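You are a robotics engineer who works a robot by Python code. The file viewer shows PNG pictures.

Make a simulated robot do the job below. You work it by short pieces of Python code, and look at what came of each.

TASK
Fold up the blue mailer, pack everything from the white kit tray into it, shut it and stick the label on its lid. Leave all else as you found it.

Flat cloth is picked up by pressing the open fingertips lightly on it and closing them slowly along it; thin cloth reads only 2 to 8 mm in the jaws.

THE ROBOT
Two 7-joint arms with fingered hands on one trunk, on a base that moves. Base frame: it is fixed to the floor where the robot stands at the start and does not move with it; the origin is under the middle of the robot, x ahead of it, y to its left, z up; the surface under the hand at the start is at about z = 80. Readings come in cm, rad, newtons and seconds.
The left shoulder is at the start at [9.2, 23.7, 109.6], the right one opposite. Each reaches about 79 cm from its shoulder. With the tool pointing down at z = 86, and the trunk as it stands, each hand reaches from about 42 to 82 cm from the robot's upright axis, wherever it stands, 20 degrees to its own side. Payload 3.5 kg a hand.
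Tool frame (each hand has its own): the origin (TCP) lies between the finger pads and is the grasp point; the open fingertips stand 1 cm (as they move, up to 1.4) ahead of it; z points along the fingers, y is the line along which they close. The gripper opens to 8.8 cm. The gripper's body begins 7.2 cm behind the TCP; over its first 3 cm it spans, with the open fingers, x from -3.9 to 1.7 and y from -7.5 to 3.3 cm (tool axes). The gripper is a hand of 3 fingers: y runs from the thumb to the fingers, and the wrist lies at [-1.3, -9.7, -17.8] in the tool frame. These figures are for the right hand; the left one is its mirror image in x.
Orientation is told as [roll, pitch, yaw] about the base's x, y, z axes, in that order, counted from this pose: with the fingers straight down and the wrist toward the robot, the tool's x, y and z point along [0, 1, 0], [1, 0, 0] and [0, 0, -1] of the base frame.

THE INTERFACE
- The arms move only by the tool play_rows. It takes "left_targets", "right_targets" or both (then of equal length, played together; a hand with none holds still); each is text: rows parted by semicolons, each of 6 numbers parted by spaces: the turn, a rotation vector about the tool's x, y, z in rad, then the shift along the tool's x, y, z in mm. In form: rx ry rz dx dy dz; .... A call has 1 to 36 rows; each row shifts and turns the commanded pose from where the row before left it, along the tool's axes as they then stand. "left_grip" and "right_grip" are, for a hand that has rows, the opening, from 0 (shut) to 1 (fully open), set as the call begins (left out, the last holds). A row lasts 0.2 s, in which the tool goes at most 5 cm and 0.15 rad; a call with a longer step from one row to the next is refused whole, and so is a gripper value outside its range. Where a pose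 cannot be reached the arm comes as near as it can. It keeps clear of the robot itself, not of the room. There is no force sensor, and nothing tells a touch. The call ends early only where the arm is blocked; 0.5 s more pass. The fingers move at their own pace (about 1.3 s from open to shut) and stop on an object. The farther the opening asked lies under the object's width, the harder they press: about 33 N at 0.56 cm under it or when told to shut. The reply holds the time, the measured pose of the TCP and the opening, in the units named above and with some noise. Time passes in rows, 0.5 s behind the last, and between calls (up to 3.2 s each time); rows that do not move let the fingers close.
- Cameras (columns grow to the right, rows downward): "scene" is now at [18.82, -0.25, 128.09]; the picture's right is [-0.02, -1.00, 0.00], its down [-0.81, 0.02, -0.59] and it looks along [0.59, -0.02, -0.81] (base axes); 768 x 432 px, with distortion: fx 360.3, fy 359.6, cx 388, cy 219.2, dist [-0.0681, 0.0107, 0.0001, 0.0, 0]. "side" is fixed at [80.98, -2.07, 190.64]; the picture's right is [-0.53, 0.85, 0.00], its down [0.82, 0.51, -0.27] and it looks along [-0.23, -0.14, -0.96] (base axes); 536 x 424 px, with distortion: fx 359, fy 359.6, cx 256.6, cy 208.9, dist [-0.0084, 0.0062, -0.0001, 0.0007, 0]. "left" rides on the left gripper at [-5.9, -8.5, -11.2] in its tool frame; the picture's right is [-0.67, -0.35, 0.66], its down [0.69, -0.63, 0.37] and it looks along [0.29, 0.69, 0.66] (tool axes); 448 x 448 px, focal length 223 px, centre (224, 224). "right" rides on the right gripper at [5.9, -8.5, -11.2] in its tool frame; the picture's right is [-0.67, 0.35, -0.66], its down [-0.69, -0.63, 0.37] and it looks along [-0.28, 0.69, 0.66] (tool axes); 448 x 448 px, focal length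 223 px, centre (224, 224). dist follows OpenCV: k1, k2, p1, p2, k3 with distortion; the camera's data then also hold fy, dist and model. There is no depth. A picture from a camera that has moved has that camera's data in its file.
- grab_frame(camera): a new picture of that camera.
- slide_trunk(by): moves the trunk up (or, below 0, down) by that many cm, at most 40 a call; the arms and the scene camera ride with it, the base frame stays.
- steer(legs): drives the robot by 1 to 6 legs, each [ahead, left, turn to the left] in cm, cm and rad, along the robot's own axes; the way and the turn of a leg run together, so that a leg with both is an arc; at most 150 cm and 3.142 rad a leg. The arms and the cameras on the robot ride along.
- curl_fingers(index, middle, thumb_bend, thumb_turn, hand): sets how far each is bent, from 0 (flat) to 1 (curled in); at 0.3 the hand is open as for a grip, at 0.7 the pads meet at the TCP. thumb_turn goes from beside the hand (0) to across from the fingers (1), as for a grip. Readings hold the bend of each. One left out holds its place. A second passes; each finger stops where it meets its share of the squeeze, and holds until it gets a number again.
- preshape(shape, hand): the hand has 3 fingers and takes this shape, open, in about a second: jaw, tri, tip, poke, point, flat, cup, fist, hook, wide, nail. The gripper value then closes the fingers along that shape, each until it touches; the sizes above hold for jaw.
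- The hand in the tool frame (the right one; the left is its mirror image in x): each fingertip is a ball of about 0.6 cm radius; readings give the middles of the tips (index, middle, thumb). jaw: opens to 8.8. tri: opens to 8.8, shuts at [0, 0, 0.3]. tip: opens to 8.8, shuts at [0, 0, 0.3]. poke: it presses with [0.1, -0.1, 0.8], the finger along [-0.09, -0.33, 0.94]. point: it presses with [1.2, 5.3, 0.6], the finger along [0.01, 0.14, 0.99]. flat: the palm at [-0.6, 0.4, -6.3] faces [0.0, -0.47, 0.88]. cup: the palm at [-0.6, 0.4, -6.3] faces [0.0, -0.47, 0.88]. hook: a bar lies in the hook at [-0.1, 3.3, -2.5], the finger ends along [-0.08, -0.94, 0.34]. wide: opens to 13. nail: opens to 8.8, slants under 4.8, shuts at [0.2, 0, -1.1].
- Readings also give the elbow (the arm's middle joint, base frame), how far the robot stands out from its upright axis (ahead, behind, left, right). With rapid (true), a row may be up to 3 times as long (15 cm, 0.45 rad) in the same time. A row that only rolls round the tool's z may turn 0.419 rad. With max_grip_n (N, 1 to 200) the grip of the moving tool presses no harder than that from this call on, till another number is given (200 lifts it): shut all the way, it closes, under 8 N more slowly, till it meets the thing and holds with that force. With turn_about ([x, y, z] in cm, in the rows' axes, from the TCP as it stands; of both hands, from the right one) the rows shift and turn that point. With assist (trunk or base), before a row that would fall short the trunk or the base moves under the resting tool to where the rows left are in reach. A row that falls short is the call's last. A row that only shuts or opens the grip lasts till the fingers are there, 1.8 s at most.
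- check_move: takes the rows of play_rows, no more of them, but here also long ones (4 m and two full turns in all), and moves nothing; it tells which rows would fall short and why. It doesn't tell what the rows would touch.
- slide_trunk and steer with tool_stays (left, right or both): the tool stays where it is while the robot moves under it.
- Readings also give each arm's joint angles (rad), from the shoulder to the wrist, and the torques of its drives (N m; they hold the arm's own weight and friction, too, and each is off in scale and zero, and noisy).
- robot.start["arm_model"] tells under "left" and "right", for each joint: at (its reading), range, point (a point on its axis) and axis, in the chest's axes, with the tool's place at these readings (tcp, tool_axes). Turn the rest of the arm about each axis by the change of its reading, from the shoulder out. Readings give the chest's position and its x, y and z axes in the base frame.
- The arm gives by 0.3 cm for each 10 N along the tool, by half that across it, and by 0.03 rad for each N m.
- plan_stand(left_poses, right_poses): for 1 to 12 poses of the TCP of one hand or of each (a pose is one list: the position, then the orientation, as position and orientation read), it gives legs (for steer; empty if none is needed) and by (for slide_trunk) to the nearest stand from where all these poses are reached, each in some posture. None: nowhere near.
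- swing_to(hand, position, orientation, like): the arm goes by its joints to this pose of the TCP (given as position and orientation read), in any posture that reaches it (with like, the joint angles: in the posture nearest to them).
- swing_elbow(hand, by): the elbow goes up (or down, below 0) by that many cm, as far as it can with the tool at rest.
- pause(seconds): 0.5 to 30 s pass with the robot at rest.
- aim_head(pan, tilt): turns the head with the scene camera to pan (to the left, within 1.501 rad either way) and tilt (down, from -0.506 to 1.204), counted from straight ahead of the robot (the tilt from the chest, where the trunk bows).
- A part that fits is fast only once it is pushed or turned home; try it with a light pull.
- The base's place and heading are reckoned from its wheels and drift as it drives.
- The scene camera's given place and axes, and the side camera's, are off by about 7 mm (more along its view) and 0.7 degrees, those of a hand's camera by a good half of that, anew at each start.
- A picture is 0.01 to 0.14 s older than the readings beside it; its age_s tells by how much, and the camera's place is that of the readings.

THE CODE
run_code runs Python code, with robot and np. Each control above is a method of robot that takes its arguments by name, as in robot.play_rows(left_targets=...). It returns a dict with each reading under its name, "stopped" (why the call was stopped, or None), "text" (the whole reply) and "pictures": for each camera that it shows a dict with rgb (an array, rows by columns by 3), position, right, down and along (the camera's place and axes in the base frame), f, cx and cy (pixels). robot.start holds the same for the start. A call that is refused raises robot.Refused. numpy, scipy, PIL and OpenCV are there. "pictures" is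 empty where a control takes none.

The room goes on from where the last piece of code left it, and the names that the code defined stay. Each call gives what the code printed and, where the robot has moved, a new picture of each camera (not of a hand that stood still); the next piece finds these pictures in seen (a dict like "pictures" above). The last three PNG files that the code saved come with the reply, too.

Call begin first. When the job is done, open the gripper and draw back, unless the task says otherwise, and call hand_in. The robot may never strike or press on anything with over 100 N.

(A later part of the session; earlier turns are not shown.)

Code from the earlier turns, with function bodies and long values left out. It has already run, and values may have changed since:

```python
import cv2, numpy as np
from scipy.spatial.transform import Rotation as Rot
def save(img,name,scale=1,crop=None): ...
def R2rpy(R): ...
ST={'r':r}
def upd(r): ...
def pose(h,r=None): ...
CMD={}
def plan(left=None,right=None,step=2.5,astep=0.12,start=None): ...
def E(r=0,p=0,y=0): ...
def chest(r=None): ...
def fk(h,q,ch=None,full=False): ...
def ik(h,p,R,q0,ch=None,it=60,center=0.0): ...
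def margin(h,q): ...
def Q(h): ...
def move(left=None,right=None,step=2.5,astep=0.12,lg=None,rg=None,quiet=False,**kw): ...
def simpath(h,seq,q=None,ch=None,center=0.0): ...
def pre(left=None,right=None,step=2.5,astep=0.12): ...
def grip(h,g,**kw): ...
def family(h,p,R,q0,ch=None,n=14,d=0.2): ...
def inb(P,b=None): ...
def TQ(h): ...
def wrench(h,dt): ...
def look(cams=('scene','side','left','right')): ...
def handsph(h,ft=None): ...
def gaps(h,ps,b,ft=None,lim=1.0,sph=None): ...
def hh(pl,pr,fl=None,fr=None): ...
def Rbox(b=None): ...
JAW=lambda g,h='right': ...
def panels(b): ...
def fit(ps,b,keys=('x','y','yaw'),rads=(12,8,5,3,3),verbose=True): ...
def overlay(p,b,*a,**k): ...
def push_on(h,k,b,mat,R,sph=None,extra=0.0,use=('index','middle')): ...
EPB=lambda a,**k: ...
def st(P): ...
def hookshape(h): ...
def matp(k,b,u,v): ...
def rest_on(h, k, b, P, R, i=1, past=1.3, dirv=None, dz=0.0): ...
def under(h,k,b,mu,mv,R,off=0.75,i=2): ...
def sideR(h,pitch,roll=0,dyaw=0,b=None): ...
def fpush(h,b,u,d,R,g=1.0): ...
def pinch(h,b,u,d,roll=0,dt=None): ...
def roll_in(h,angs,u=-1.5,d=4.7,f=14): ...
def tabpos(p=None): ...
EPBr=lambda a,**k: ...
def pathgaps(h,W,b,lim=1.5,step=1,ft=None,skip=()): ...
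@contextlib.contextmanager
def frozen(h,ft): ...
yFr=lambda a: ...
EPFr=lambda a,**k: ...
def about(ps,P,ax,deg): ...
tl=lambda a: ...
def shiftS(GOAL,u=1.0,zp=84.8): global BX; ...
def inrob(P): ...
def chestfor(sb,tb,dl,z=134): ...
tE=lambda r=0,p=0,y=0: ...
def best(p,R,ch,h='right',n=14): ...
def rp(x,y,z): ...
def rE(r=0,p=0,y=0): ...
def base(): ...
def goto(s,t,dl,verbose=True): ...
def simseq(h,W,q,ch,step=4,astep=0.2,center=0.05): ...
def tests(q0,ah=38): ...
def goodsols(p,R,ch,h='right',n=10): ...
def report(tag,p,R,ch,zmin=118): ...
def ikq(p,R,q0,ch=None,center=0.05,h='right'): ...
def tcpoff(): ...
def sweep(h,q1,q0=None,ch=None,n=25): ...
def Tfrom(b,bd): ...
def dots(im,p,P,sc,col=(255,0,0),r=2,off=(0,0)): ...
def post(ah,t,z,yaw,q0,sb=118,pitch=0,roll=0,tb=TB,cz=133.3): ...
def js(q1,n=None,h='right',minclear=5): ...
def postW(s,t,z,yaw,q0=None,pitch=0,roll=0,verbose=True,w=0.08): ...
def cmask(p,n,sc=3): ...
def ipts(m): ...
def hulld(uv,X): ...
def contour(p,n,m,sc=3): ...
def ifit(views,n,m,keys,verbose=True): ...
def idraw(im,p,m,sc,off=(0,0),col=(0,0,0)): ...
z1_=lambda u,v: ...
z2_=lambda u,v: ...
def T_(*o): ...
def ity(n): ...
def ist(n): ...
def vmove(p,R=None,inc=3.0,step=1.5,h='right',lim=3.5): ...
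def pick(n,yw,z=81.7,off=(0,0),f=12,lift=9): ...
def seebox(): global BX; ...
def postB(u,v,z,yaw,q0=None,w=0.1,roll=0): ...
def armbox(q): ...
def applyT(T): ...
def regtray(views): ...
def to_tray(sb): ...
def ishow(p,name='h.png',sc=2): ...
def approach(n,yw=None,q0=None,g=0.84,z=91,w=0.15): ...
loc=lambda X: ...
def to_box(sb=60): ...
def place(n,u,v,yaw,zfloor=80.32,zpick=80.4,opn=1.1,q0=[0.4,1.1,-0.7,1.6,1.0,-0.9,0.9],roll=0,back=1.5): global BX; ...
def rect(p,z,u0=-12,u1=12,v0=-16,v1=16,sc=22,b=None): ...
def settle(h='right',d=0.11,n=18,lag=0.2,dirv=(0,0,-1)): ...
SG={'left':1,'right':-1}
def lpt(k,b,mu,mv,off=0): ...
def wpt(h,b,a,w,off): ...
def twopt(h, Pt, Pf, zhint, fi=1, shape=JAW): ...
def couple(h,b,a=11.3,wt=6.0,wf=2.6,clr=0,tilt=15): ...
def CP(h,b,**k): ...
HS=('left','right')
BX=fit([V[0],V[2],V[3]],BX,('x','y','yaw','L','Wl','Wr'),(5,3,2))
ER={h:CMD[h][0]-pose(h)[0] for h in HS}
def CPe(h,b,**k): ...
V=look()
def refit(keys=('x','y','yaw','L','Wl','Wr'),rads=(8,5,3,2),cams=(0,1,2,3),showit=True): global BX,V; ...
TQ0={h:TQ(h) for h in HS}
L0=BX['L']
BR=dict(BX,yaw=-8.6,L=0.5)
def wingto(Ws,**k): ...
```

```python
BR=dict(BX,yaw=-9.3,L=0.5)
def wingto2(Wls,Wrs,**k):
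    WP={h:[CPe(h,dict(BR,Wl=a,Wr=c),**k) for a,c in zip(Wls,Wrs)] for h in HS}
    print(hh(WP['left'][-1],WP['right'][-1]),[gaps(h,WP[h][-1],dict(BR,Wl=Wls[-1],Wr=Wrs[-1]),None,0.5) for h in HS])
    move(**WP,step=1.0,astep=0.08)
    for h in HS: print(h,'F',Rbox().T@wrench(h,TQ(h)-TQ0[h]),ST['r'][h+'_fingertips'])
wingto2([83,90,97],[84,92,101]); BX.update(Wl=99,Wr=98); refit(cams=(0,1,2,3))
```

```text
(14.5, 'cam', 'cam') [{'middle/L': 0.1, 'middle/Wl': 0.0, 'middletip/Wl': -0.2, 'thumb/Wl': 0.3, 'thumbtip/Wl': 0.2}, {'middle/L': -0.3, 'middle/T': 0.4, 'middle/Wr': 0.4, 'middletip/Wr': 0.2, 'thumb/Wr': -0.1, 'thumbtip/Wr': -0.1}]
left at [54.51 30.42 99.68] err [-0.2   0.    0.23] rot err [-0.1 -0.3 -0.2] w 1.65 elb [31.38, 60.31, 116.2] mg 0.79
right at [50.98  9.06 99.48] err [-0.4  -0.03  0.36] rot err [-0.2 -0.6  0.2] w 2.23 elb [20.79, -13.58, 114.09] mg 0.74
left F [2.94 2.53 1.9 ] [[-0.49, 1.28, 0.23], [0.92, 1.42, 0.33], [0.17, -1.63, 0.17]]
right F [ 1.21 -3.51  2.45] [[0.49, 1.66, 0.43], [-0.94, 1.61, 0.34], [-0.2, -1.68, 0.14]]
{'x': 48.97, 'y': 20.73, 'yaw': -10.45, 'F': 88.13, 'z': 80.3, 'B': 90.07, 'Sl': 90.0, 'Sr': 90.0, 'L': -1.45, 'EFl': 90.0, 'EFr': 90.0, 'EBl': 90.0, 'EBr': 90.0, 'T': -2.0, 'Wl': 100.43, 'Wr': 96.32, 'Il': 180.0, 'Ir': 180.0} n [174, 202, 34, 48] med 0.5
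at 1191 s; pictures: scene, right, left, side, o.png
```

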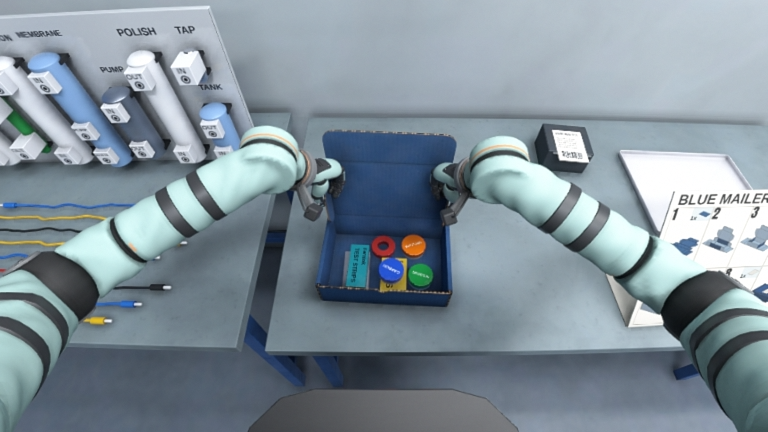

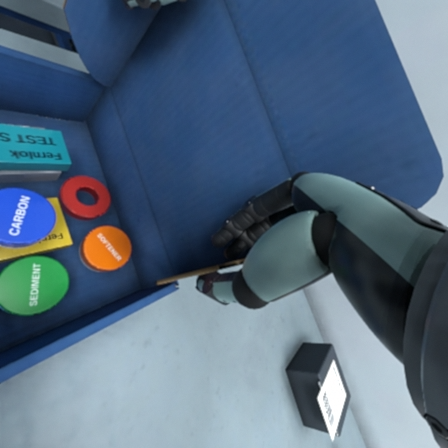

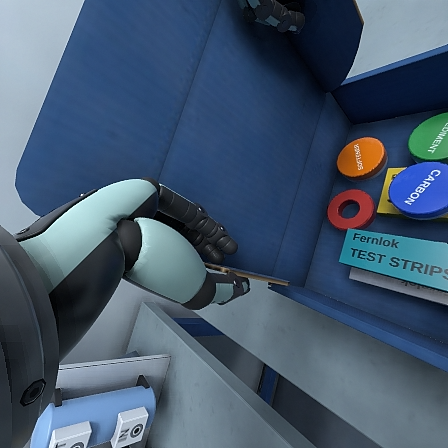

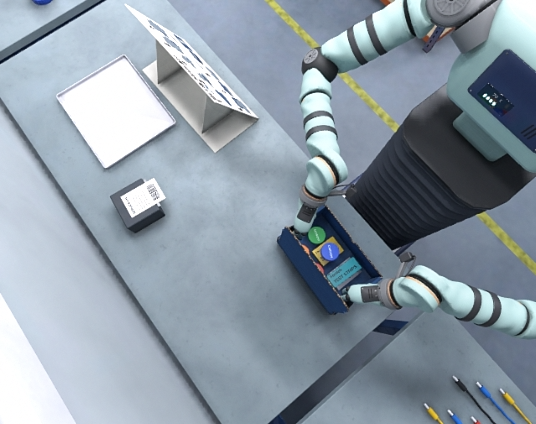

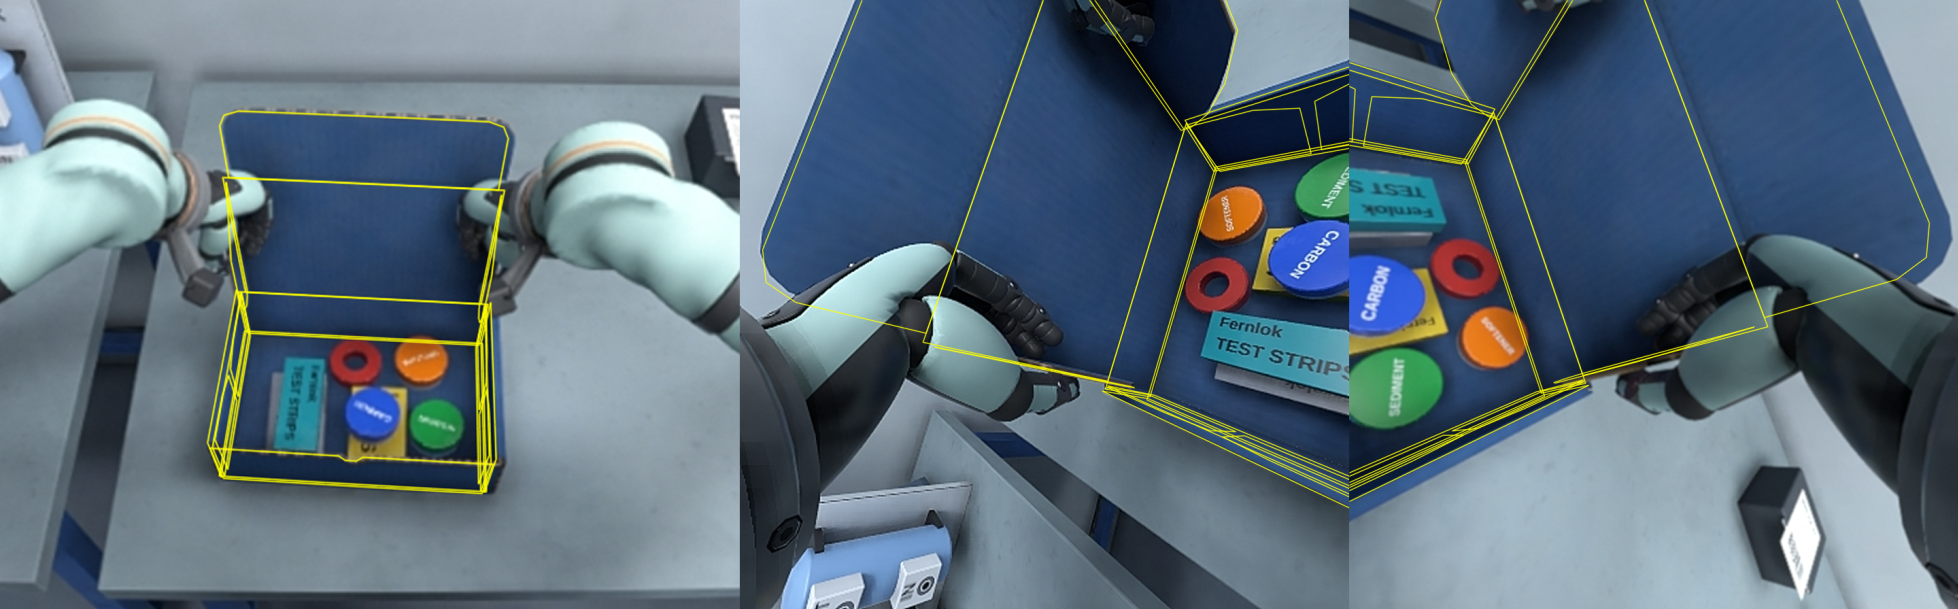

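```python
wingto2([88,78,68],[90,80,70])
move(**{h:[CMD[h]]*2 for h in HS},lg=0.5,rg=0.5,quiet=True); upd(robot.pause(seconds=0.5))
move(**{h:[CMD[h][0]+Rbox()@[-1,0,5],CMD[h][0]+Rbox()@[-8,SG[h]*9,8]] for h in HS},step=1.5)
BX.update(Wl=66,Wr=66); refit(('x','y','yaw','L','T','Wl','Wr'),(12,8,5,3,2))
```

```text
(17.3, 'index', 'index') [{'middle/Wl': -0.1, 'middletip/Wl': -0.4, 'thumb/Wl': 0.4, 'thumbtip/Wl': 0.4}, {'middle/Wr': 0.3, 'middletip/Wr': -0.0, 'thumb/Wr': 0.1, 'thumbtip/Wr': 0.2}]
left at [54.83 32.68 99.71] err [-0.37 -0.06  0.33] rot err [-0.1 -0.4 -0. ] w 1.64 elb [31.82, 63.34, 118.73] mg 0.83
right at [50.52  6.66 99.34] err [-0.42  0.06  0.3 ] rot err [-0.1 -0.3  0.2] w 2.23 elb [20.85, -16.85, 117.45] mg 0.75
left F [ 0.06 -0.09  1.93] [[-0.49, 1.28, 0.23], [0.92, 1.56, 0.33], [0.1, -1.49, 0.14]]
right F [-1.26 -2.45  3.73] [[0.49, 1.66, 0.43], [-0.91, 1.74, 0.26], [0.02, -1.74, 0.14]]
left at [ 48.63  42.95 107.34] err [-0.33 -0.09 -0.04] rot err [-0.1 -0.5  0.1] w 4.32 elb [25.84, 73.42, 125.77] mg 0.41
right at [ 40.84  -0.93 107.45] err [-0.6  -0.13  0.41] rot err [-0.1 -0.4  0.2] w 4.36 elb [12.53, -25.65, 124.8] mg 0.29
{'x': 48.71, 'y': 20.38, 'yaw': -10.41, 'F': 88.13, 'z': 80.3, 'B': 90.07, 'Sl': 90.0, 'Sr': 90.0, 'L': -1.81, 'EFl': 90.0, 'EFr': 90.0, 'EBl': 90.0, 'EBr': 90.0, 'T': -0.23, 'Wl': 62.54, 'Wr': 64.49, 'Il': 180.0, 'Ir': 180.0} n [189, 212, 197, 188] med 0.63
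at 1199 s; pictures: scene, right, left, side, o.png
```

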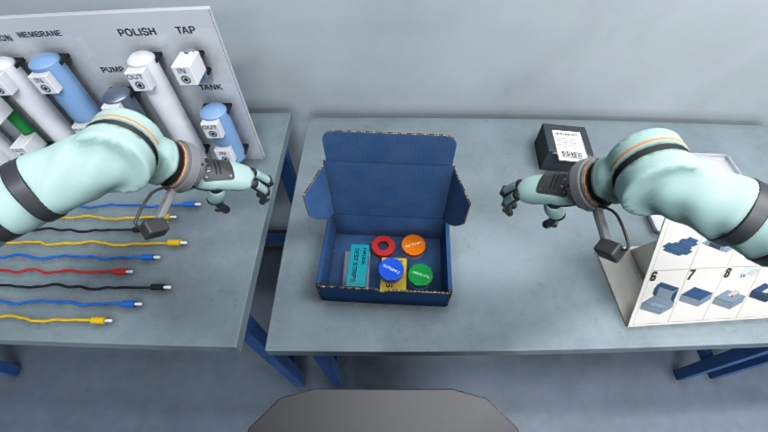

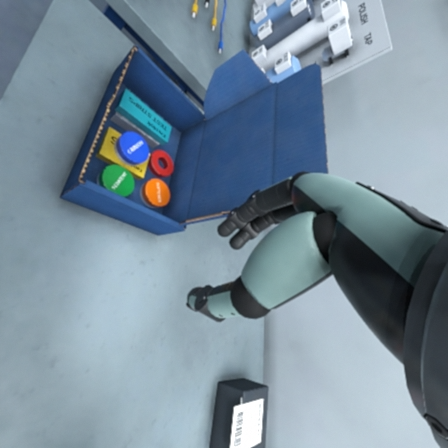

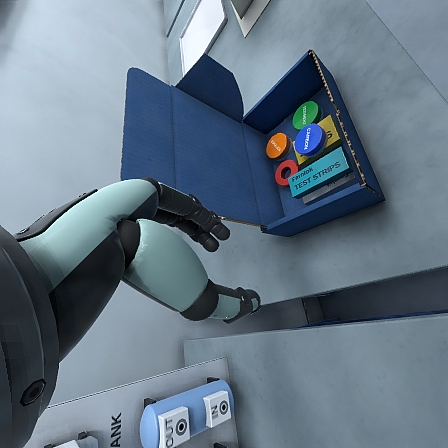

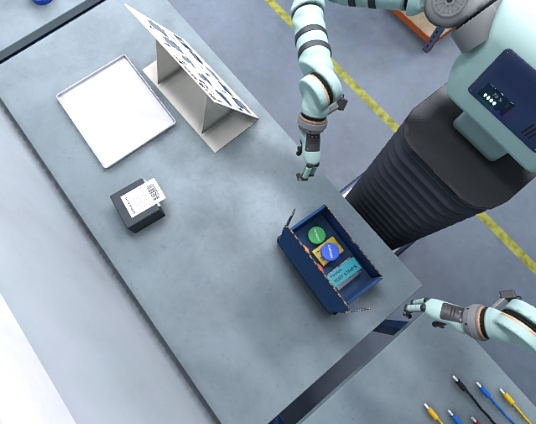

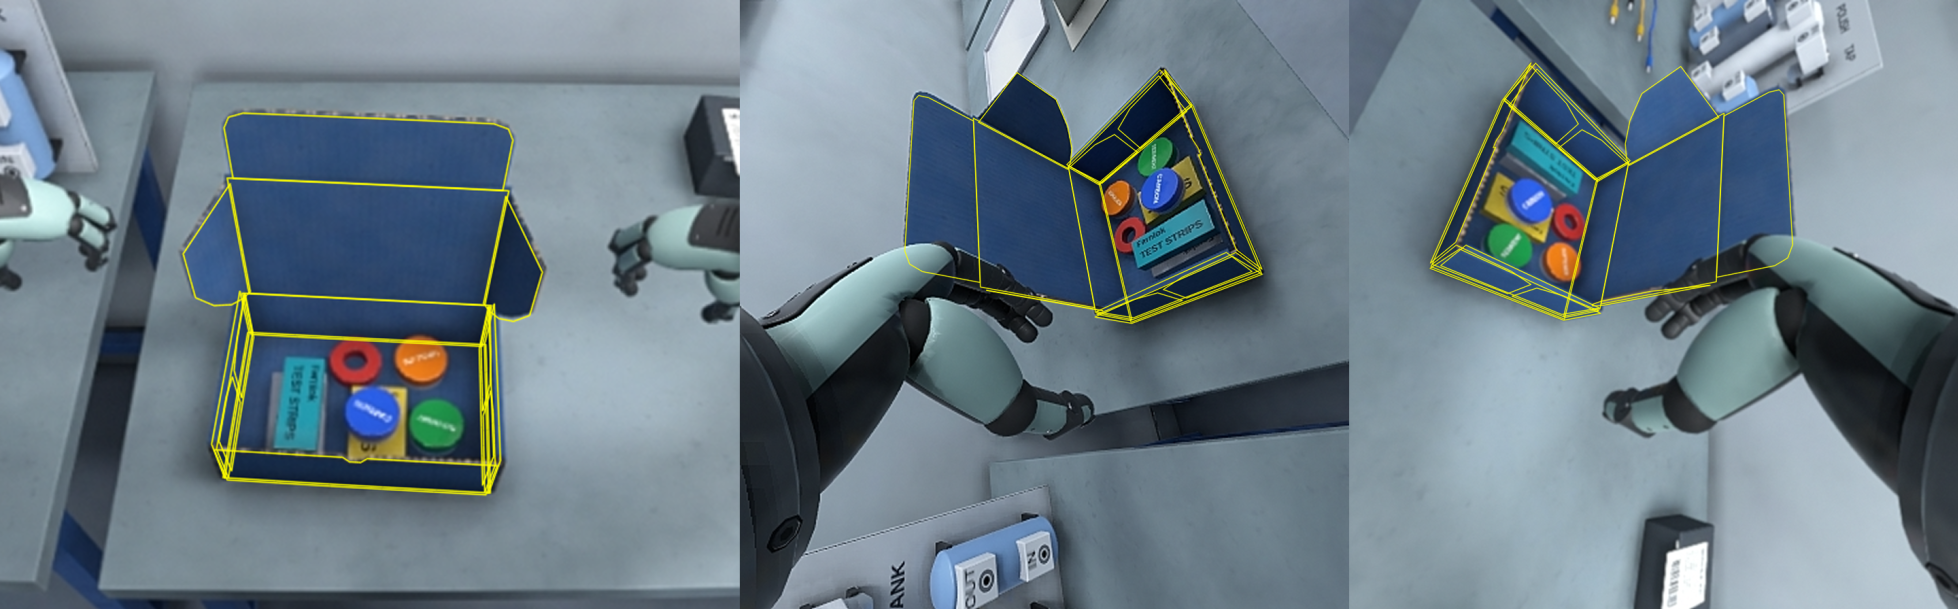

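```python
def tpt(b,w,v,off): return lpt('T',b,32.45+w,v,off)
def tuckpose(b,dl,v=-2,w=5.4,rho=25,h='right'):
    pit=-(b['L']+(90-b['B'])*-1*0+b['T']+dl)
    R=Rbox()@E(0,pit,0)@Rot.from_euler('y',(-rho if h=='right' else rho),degrees=True).as_matrix()
    g=max(0,(0.72/np.cos(np.radians(dl))-0.6)/4.4)
    return (tpt(b,w,v,0)-R@[0,0,0.3],R),g
c0,C0=chest(); print(c0)
SEQ=((0,35),(15,38),(30,38),(45,38),(60,26),(75,11),(90,-4),(106,-20))
for rho in (-30,30):
    ps,g=tuckpose(BX,35,rho=rho); print(rho,inb(ps[0]+ps[1]@[-1.3,-9.7,-17.8],BX))
for dz in (0,-8,-14):
  for rho in (20,40):
    ch=(c0+[0,0,dz],C0); q=Q('right'); out=[]
    for T,dl in SEQ:
        b=dict(BX,T=T); ps,g=tuckpose(b,dl,rho=rho); 
        F_=family('right',ps[0],ps[1],q,ch,n=8,d=0.2)
        if not F_: out.append('x'); continue
        q=max(F_,key=lambda x:min(margin('right',x),0.6)-0.1*np.abs(x-q).sum()); out.append('%.2f'%margin('right',q))
    print(dz,rho,out,q,gaps('right',ps,b,JAW(g),1.0),inb(fk('right',q,ch,True)[2][3],BX))
```

```text
[  1.44  26.34 132.93]
-30 [ -7.2  -12.18 117.02]
30 [ -7.9    5.92 118.11]
0 20 ['0.61', '0.62', '0.59', '0.50', '0.47', '0.43', '0.38', '0.38'] [ 0.59 -0.03 -1.23  0.95 -0.79 -2.14  2.62] {'index/T': 0.2, 'indextip/T': -0.0, 'middle/T': 0.6, 'middletip/T': 0.1, 'thumb/T': 0.1, 'thumbtip/T': 0.0} [-25.89 -20.33 108.05]
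0 40 ['0.43', '0.41', '0.35', '0.25', '0.20', '0.16', '0.09', 'x'] [ 0.77 -0.3  -1.21  0.47 -0.27 -2.57  2.91] {'index/T': 0.2, 'indextip/T': -0.1, 'middle/T': 0.7, 'middletip/T': 0.2, 'thumb/T': 0.1, 'thumbtip/T': 0.0} [-25.3  -11.52 112.36]
-8 20 ['0.57', '0.63', '0.61', '0.59', '0.58', '0.57', '0.55', '0.53'] [ 0.71  0.13 -1.31  1.34 -0.59 -2.23  2.41] {'index/T': 0.2, 'indextip/T': -0.0, 'middle/T': 0.6, 'middletip/T': 0.1, 'thumb/T': 0.1, 'thumbtip/T': 0.0} [-21.87 -24.03 102.34]
-8 40 ['0.39', '0.42', '0.39', '0.35', '0.33', '0.32', '0.30', '0.27'] [ 0.71 -0.13 -1.11  0.97 -0.57 -2.46  2.46] {'index/T': 0.2, 'indextip/T': -0.1, 'middle/T': 0.7, 'middletip/T': 0.2, 'thumb/T': 0.1, 'thumbtip/T': 0.0} [-23.81 -16.52 102.72]
-14 20 ['0.50', '0.60', '0.62', '0.60', '0.62', '0.61', '0.60', '0.59'] [ 0.77  0.19 -1.25  1.54 -0.59 -2.19  2.21] {'index/T': 0.2, 'indextip/T': -0.0, 'middle/T': 0.6, 'middletip/T': 0.1, 'thumb/T': 0.1, 'thumbtip/T': 0.0} [-20.21 -25.21  97.75]
-14 40 ['0.35', '0.41', '0.41', '0.40', '0.39', '0.38', '0.36', '0.35'] [ 0.77 -0.05 -1.1   1.21 -0.59 -2.42  2.23] {'index/T': 0.2, 'indextip/T': -0.1, 'middle/T': 0.7, 'middletip/T': 0.2, 'thumb/T': 0.1, 'thumbtip/T': 0.0} [-21.87 -18.34  97.6 ]
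at 1199 s; pictures: none, as the robot has not moved
```

```python
for dz in (0,-8):
  for rho in (0,-20,-35):
    ch=(c0+[0,0,dz],C0); WPs=[tuckpose(dict(BX,T=T),dl,rho=rho)[0] for T,dl in SEQ]
    WPs=[(WPs[0][0]+[0,0,5],WPs[0][1])]+WPs
    P_=plan(right=WPs)['right']; q0_=ik('right',CMD['right'][0],CMD['right'][1],Q('right'),ch,100)[0]; o=simpath('right',P_,q0_,ch)
    print(dz,rho,'err %.2f'%max(e for q,e in o),'mg %.2f'%min(margin('right',q) for q,e in o),o[len(o)//2][0],o[-1][0],inb(fk('right',o[-1][0],ch,True)[2][3],BX))
for T,dl in SEQ:
    b=dict(BX,T=T); ps,g=tuckpose(b,dl,rho=-20); print(T,dl,'g %.2f'%g,gaps('right',ps,b,JAW(g),0.8))
```

```text
0 0 err 0.00 mg 0.31 [ 0.68  0.3  -0.91  1.78 -0.01 -1.63  1.69] [ 0.53  0.2  -1.26  1.22 -1.07 -1.77  2.6 ] [-26.03 -27.26 107.3 ]
0 -20 err 0.00 mg 0.21 [ 0.47  0.32 -0.68  1.85 -0.08 -1.07  1.45] [ 0.3   0.24 -0.91  1.31 -1.82 -1.16  2.8 ] [-31.3  -30.21 105.01]
0 -35 err 0.00 mg 0.25 [ 0.35  0.26 -0.49  1.82  0.1  -0.67  1.1 ] [ 0.08 -0.15 -0.15  1.27 -0.74  0.96  0.22] [-37.92 -21.19 103.52]
-8 0 err 0.00 mg 0.26 [ 0.98  0.45 -1.01  1.9   0.42 -1.93  1.93] [ 0.8   0.36 -1.48  1.56 -0.59 -2.05  2.53] [-19.25 -30.1  105.06]
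-8 -20 err 0.00 mg 0.28 [ 0.74  0.5  -0.79  1.99  0.22 -1.38  1.69] [ 0.5   0.45 -1.12  1.65 -1.31 -1.26  2.48] [-25.8  -35.03 100.94]
-8 -35 err 0.01 mg 0.13 [ 0.56  0.44 -0.58  1.97  0.23 -0.96  1.41] [ 0.01 -0.27 -0.08  1.6  -1.11  0.76  0.65] [-40.   -17.93  96.04]
0 35 g 0.06 {'index/T': -0.3, 'indextip/T': -0.1, 'middle/T': 0.4, 'middletip/T': 0.2, 'thumb/T': 0.5, 'thumbtip/T': 0.0}
15 38 g 0.07 {'index/T': -0.3, 'indextip/T': -0.1, 'middle/T': 0.4, 'middletip/T': 0.2, 'thumb/T': 0.5, 'thumbtip/T': 0.0}
30 38 g 0.07 {'index/T': -0.3, 'indextip/T': -0.1, 'middle/T': 0.4, 'middletip/T': 0.2, 'thumb/T': 0.5, 'thumbtip/T': 0.0}
45 38 g 0.07 {'index/T': -0.3, 'indextip/T': -0.1, 'middle/T': 0.4, 'middletip/T': 0.2, 'thumb/T': 0.5, 'thumbtip/T': 0.0}
60 26 g 0.05 {'index/T': -0.1, 'indextip/T': -0.0, 'middle/T': 0.4, 'middletip/T': 0.2, 'thumb/T': 0.5, 'thumbtip/T': 0.0}
75 11 g 0.03 {'index/T': 0.1, 'indextip/T': -0.0, 'middle/T': 0.4, 'middletip/T': 0.1, 'thumb/T': 0.4, 'thumbtip/T': 0.0}
90 -4 g 0.03 {'index/T': 0.2, 'indextip/T': 0.0, 'middle/T': 0.4, 'middletip/T': -0.0, 'thumb/T': 0.2, 'thumbtip/T': 0.0}
106 -20 g 0.04 {'index/T': 0.3, 'indextip/T': 0.1, 'middle/T': 0.4, 'middletip/T': -0.1, 'thumb/T': 0.0, 'thumbtip/T': 0.0}
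at 1199 s; pictures: none, as the robot has not moved
```

```python
ps,g=tuckpose(BX,33,v=-1,w=5.5,rho=-8)
WP=[(CMD['right'][0]+Rbox()@[2,3,7],CMD['right'][1]),(ps[0]+Rbox()@[-2,-3,7.5],ps[1]),(ps[0]+[0,0,5],ps[1])]
print(pathgaps('right',WP,BX,2.5,ft=JAW(0.5))); pre(right=WP)
move(right=WP); ER['right']=CMD['right'][0]-pose('right')[0]
refit(('x','y','yaw','L','T'),(5,3,2),showit=False)
ps,g=tuckpose(BX,33,v=-1,w=5.5,rho=-8); WP=[(ps[0]+ER['right'],ps[1])]; print(pathgaps('right',WP,BX,1.0,ft=JAW(0.5)))
move(right=WP,step=1.2); refit(('x','y','yaw','L','T'),(5,3,2))
```

```text
{'thumbtip/T': 2.4}
pre right maxerr 0.00 min margin 0.32 card 20.9 qend [ 0.85  0.39 -0.85  1.86  0.4  -1.7   1.73]
right at [ 56.64  17.77 115.56] err [-0.71  0.04  0.52] rot err [-0.  -0.4  0.4] w 4.36 elb [26.41, -6.7, 115.38] mg 0.61
{'x': 48.8, 'y': 20.51, 'yaw': -10.47, 'F': 88.13, 'z': 80.3, 'B': 90.07, 'Sl': 90.0, 'Sr': 90.0, 'L': -2.3, 'EFl': 90.0, 'EFr': 90.0, 'EBl': 90.0, 'EBr': 90.0, 'T': 1.44, 'Wl': 62.54, 'Wr': 64.49, 'Il': 180.0, 'Ir': 180.0} n [170, 222, 195, 18] med 0.58
{'thumbtip/T': 0.9}
right at [ 57.49  17.94 109.75] err [-0.67  0.12  0.23] rot err [-0.1 -0.2  0.3] w 4.36 elb [25.32, -7.13, 114.51] mg 0.72
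{'x': 48.8, 'y': 20.52, 'yaw': -10.5, 'F': 88.13, 'z': 80.3, 'B': 90.07, 'Sl': 90.0, 'Sr': 90.0, 'L': -2.23, 'EFl': 90.0, 'EFr': 90.0, 'EBl': 90.0, 'EBr': 90.0, 'T': 1.47, 'Wl': 62.54, 'Wr': 64.49, 'Il': 180.0, 'Ir': 180.0} n [168, 215, 191, 9] med 0.63
at 1204 s; pictures: scene, right, side, o.png
```

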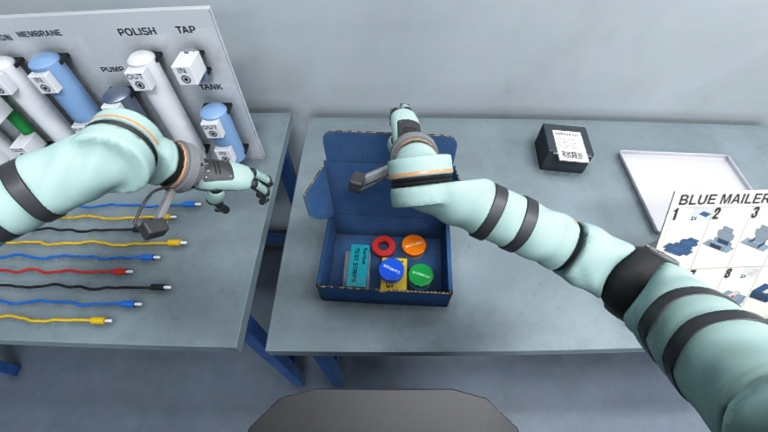

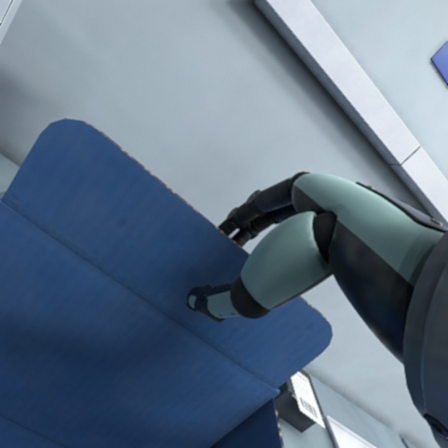

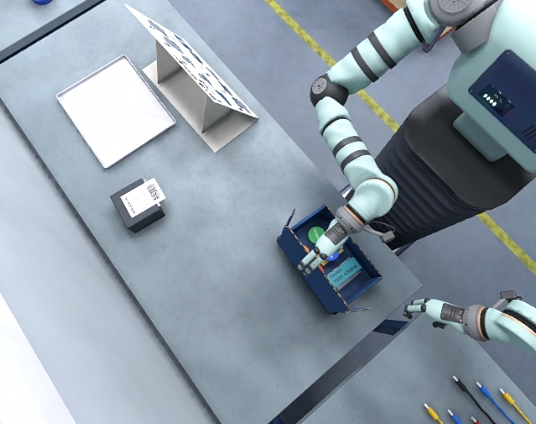

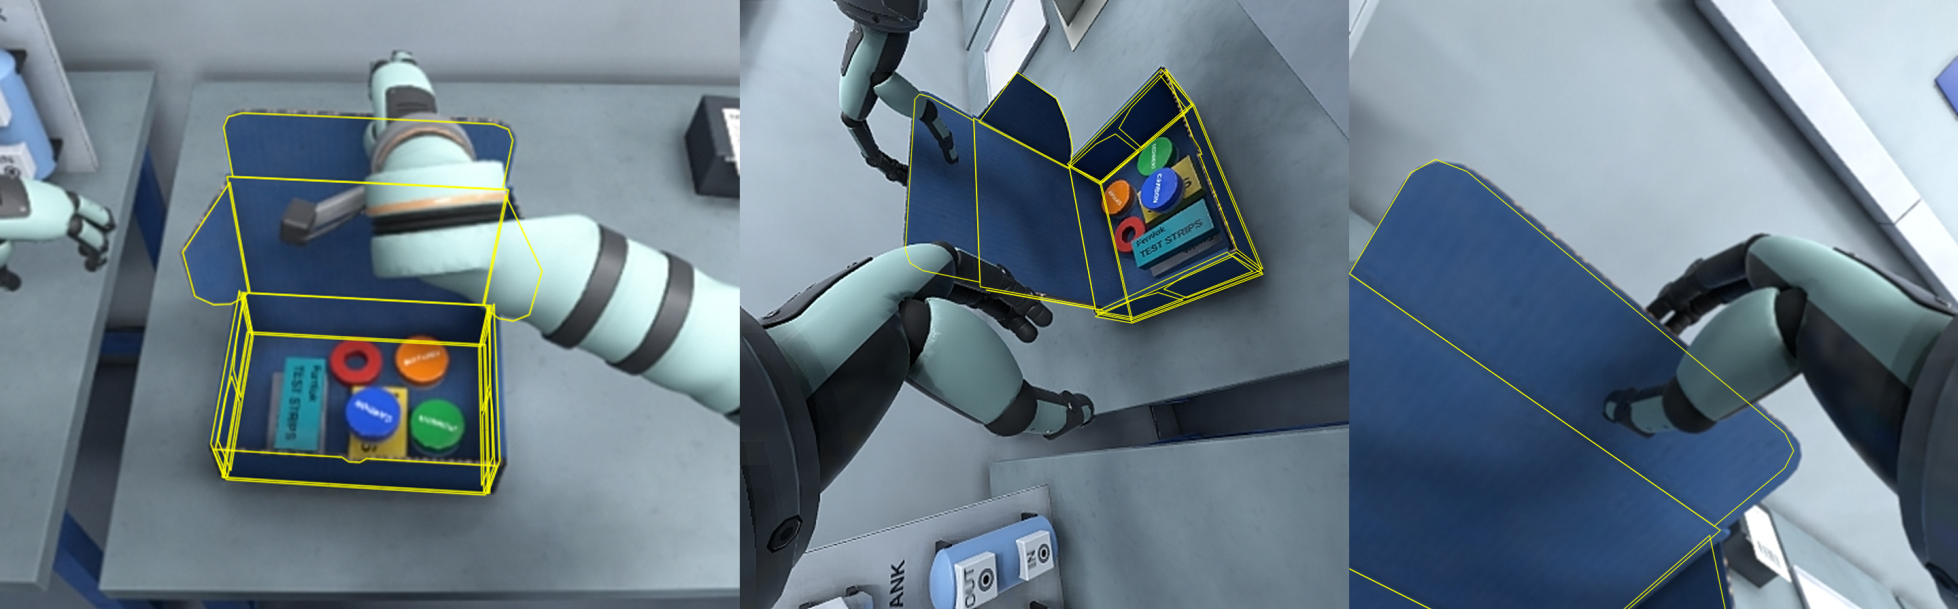

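```python
grip('right',0.0,max_grip_n=18); upd(robot.pause(seconds=0.5)); print(ST['r']['right_fingertips'])
refit(('x','y','yaw','L','T'),(8,5,3,2),cams=(0,1,2),showit=False); TQ0['right']=TQ('right')
BR=dict(BX,L=-1.0)
def tuckto(seq,**k):
    WP=[tuckpose(dict(BR,T=T),dl,v=-1,w=5.5,rho=-8)[0] for T,dl in seq]
    move(right=[(p+ER['right'],R) for p,R in WP],step=1.0,astep=0.08); print('F',Rbox().T@wrench('right',TQ('right')-TQ0['right']),ST['r']['right_fingertips'])
tuckto([(10,33),(22,33),(35,33)]); BX.update(T=33,L=0); refit(('x','y','yaw','L','T'),(12,8,5,3,2),cams=(0,1,2))
```

```text
[[0.34, 0.2, 0.32], [-0.88, 0.22, 0.23], [0.02, -0.95, 0.18]]
{'x': 49.88, 'y': 20.05, 'yaw': -9.12, 'F': 88.13, 'z': 80.3, 'B': 90.07, 'Sl': 90.0, 'Sr': 90.0, 'L': -0.75, 'EFl': 90.0, 'EFr': 90.0, 'EBl': 90.0, 'EBr': 90.0, 'T': 6.73, 'Wl': 62.54, 'Wr': 64.49, 'Il': 180.0, 'Ir': 180.0} n [167, 228, 195] med 0.59
right at [ 55.21  18.09 108.76] err [-0.49 -0.04  0.31] rot err [0.3 0.3 0.6] w 0.13 elb [21.67, -8.32, 111.53] mg 0.76
F [4.57 3.08 0.17] [[0.34, 0.2, 0.32], [-1.02, 0.22, 0.16], [0.02, -0.95, 0.18]]
{'x': 52.05, 'y': 19.57, 'yaw': -8.28, 'F': 88.13, 'z': 80.3, 'B': 90.07, 'Sl': 90.0, 'Sr': 90.0, 'L': 6.58, 'EFl': 90.0, 'EFr': 90.0, 'EBl': 90.0, 'EBr': 90.0, 'T': 30.58, 'Wl': 62.54, 'Wr': 64.49, 'Il': 180.0, 'Ir': 180.0} n [133, 210, 210] med 0.54
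at 1210 s; pictures: scene, right, side, o.png
```

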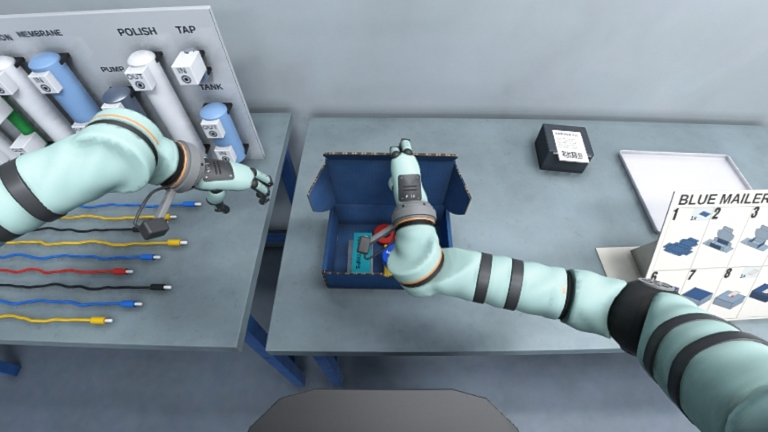

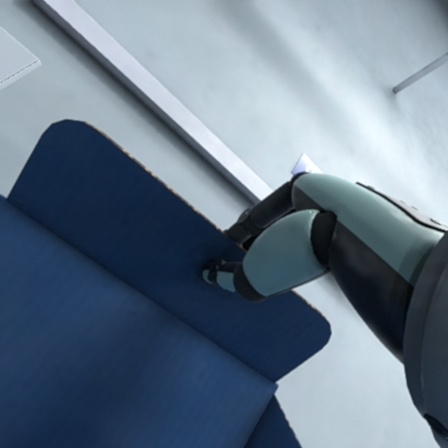

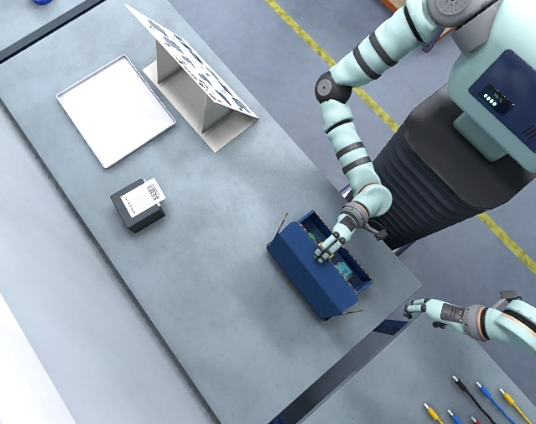

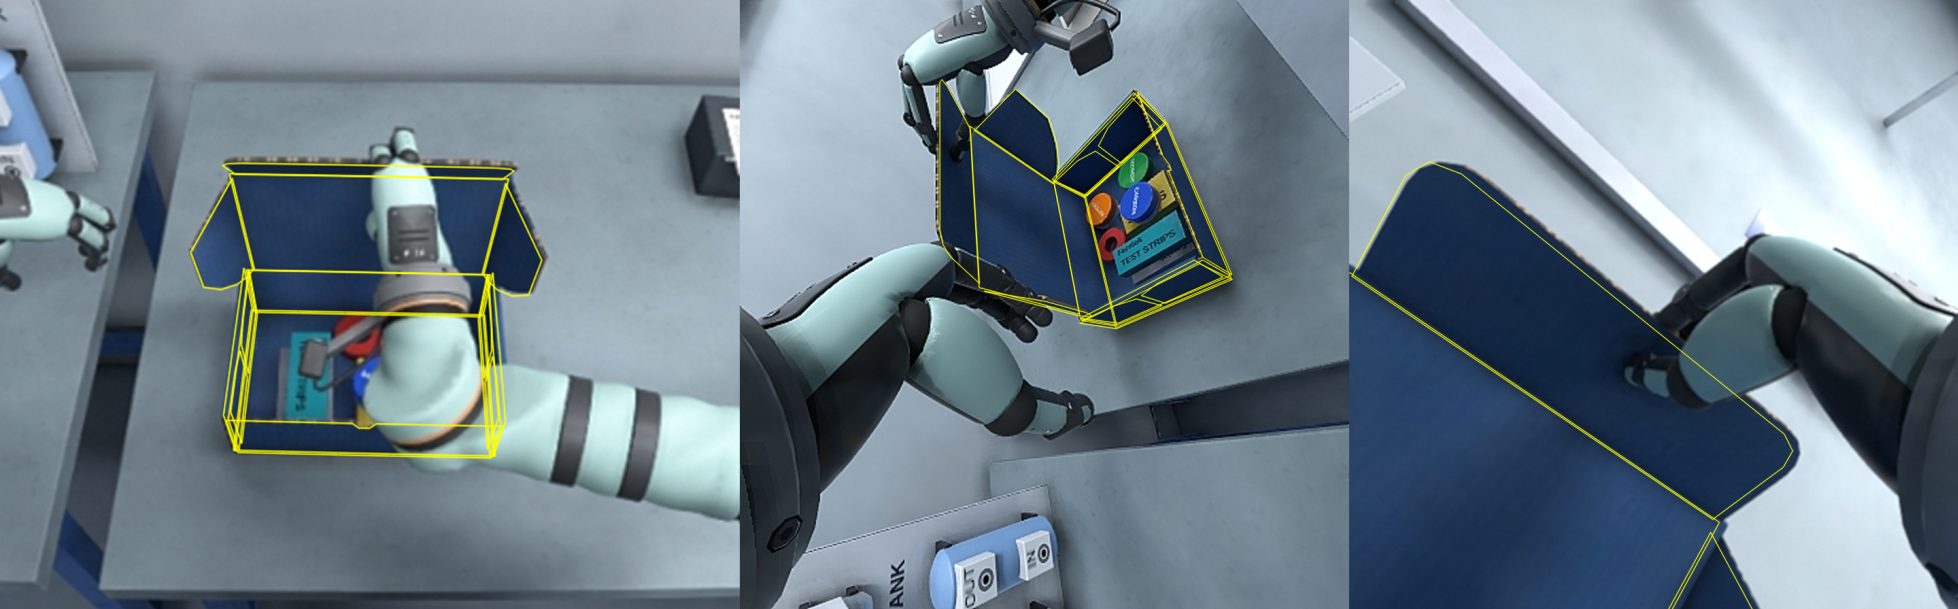

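```python
def gripmat():
    T=panels(BX)[1]['T']; x=np.linalg.inv(T)@np.r_[pose('right')[0]+pose('right')[1]@[0,0,0.3],1]; return x[0]-32.45,x[1],x[2]
print(gripmat())
def tuckto(seq):
    global BR
    BR=dict(BX); p0,R0_=CMD['right']; C_=lpt('T',BR,32.45,0,0); ax=Rbox()@[0,-1,0]
    WP=[]
    for dT,dP in seq:
        p=about((p0+R0_@[0,0,0.3],R0_),C_,ax,dT)[0]; R=about((p0,R0_),C_,ax,dP)[1]; WP.append((p-R@[0,0,0.3],R))
    print('end pitch',np.degrees(R2rpy(Rbox().T@WP[-1][1])),inb(WP[-1][0],BX),gaps('right',WP[-1],dict(BX,T=BX['T']+seq[-1][0]),None,1.5)); pre(right=WP)
    move(right=WP,step=1.0,astep=0.08); print('F',Rbox().T@wrench('right',TQ('right')-TQ0['right']),ST['r']['right_fingertips'])
tuckto([(12,10),(25,17),(38,21)]); BX.update(T=68); refit(('x','y','yaw','L','T'),(12,8,5,3,2),cams=(0,1,2)); print(gripmat())
```

```text
(5.3330398903503635, -0.9655223166533426, -0.33924122909405696)
end pitch [ 16.55 -87.98  -9.33] [  1.76  -0.89 105.94] {'index/T': 0.1, 'indextip/T': 0.0, 'middle/T': 0.4, 'middletip/T': 0.0, 'thumb/T': 0.1, 'thumbtip/T': -0.3}
pre right maxerr 0.00 min margin 0.32 card 24.1 qend [ 0.62  0.28 -1.3   1.26 -1.12 -1.68  2.69]
right at [ 53.12  18.35 106.37] err [-0.55 -0.08  0.43] rot err [-0.1 -0.5  0.1] w 0.14 elb [20.07, -4.52, 109.14] mg 0.33
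F [ 3.95 -1.05  8.61] [[0.44, 0.36, 0.4], [-0.98, 0.31, 0.17], [-0.01, -0.82, 0.06]]
{'x': 52.3, 'y': 19.44, 'yaw': -8.46, 'F': 88.13, 'z': 80.3, 'B': 90.07, 'Sl': 90.0, 'Sr': 90.0, 'L': 8.21, 'EFl': 90.0, 'EFr': 90.0, 'EBl': 90.0, 'EBr': 90.0, 'T': 59.5, 'Wl': 62.54, 'Wr': 64.49, 'Il': 180.0, 'Ir': 180.0} n [179, 206, 192] med 0.56
(5.324417902676679, -0.9153926732177124, -0.23554844914922057)
at 1212 s; pictures: scene, right, side, o.png
```

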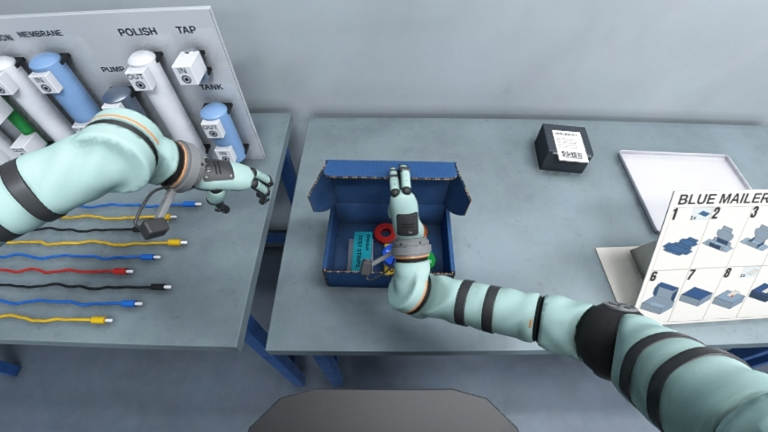

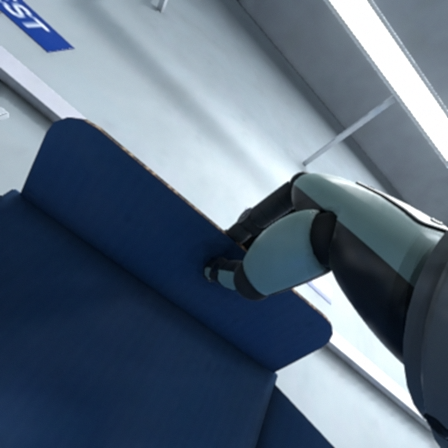

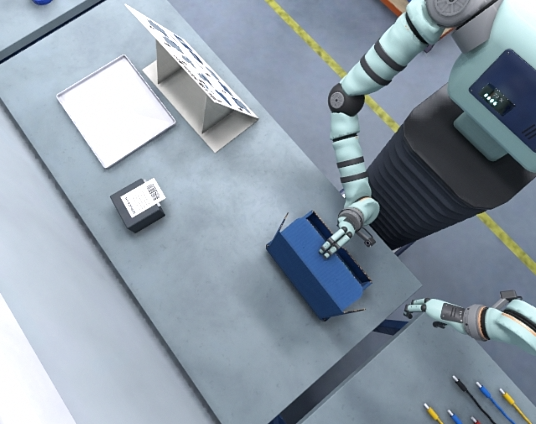

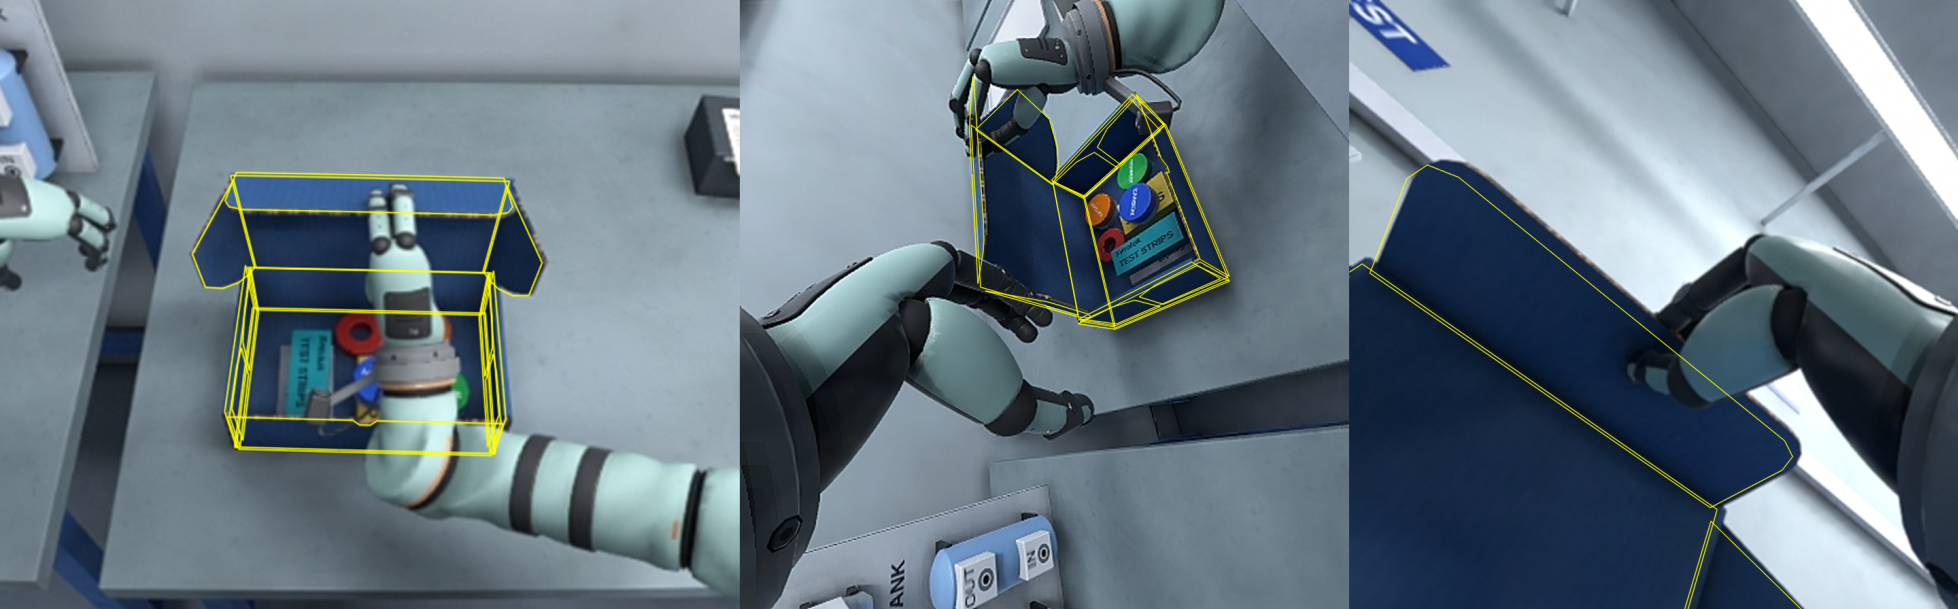

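```python
ER['right']=CMD['right'][0]-pose('right')[0]
BR=dict(BX,L=7.5); Rp=lambda pit:Rbox()@E(0,pit,0)@Rot.from_euler('y',8,degrees=True).as_matrix()
def tpush(b,pit,g=0.5,w=5.6,v=-1,extra=0,R=None,h='right'):
    p,R=push_on(h,'T',b,(32.45+w,v),Rp(pit) if R is None else R,sph=handsph(h,JAW(g,h)),extra=extra); return (p+ER[h],R)
w0=tpush(dict(BR,T=58),-84); print(inb(w0[0],BX),inb(CMD['right'][0],BX))
move(right=[w0],rg=0.5,step=0.6,max_grip_n=200)
WP=[tpush(dict(BR,T=T),pit) for T,pit in ((70,-82),(82,-80),(92,-80))]; pre(right=WP); print(gaps('right',WP[-1],dict(BR,T=92),JAW(0.5),1.5))
move(right=WP,step=0.8); print('F',Rbox().T@wrench('right',TQ('right')-TQ0['right']),ST['r']['right_fingertips'])
BX.update(T=88); refit(('x','y','yaw','L','T'),(12,8,5,3,2),cams=(0,1,2))
```

```text
[  1.41  -0.66 103.96] [  1.5   -0.8  105.94]
right at [ 52.92  18.56 104.29] err [-0.67 -0.01  0.33] rot err [-0.1 -0.4  0.2] w 4.7 elb [19.56, -4.51, 108.77] mg 0.35
pre right maxerr 0.00 min margin 0.31 card 26.8 qend [ 0.56  0.25 -1.31  1.21 -1.1  -1.62  2.69]
{'index/T': -0.2, 'indextip/T': -0.5, 'middle/T': -0.1, 'middletip/T': -0.5}
right at [ 51.8   18.71 101.19] err [-0.77 -0.02  0.37] rot err [ 0.1 -0.8  0.2] w 4.5 elb [19.15, -3.9, 108.17] mg 0.32
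F [ 6.62 -0.04  8.16] [[0.5, 2.75, 0.25], [-0.93, 2.82, 0.33], [0.03, -2.88, 0.3]]
{'x': 52.25, 'y': 19.33, 'yaw': -8.41, 'F': 88.13, 'z': 80.3, 'B': 90.07, 'Sl': 90.0, 'Sr': 90.0, 'L': 9.25, 'EFl': 90.0, 'EFr': 90.0, 'EBl': 90.0, 'EBr': 90.0, 'T': 91.6, 'Wl': 62.54, 'Wr': 64.49, 'Il': 180.0, 'Ir': 180.0} n [188, 201, 230] med 0.53
at 1215 s; pictures: scene, right, side, o.png
```

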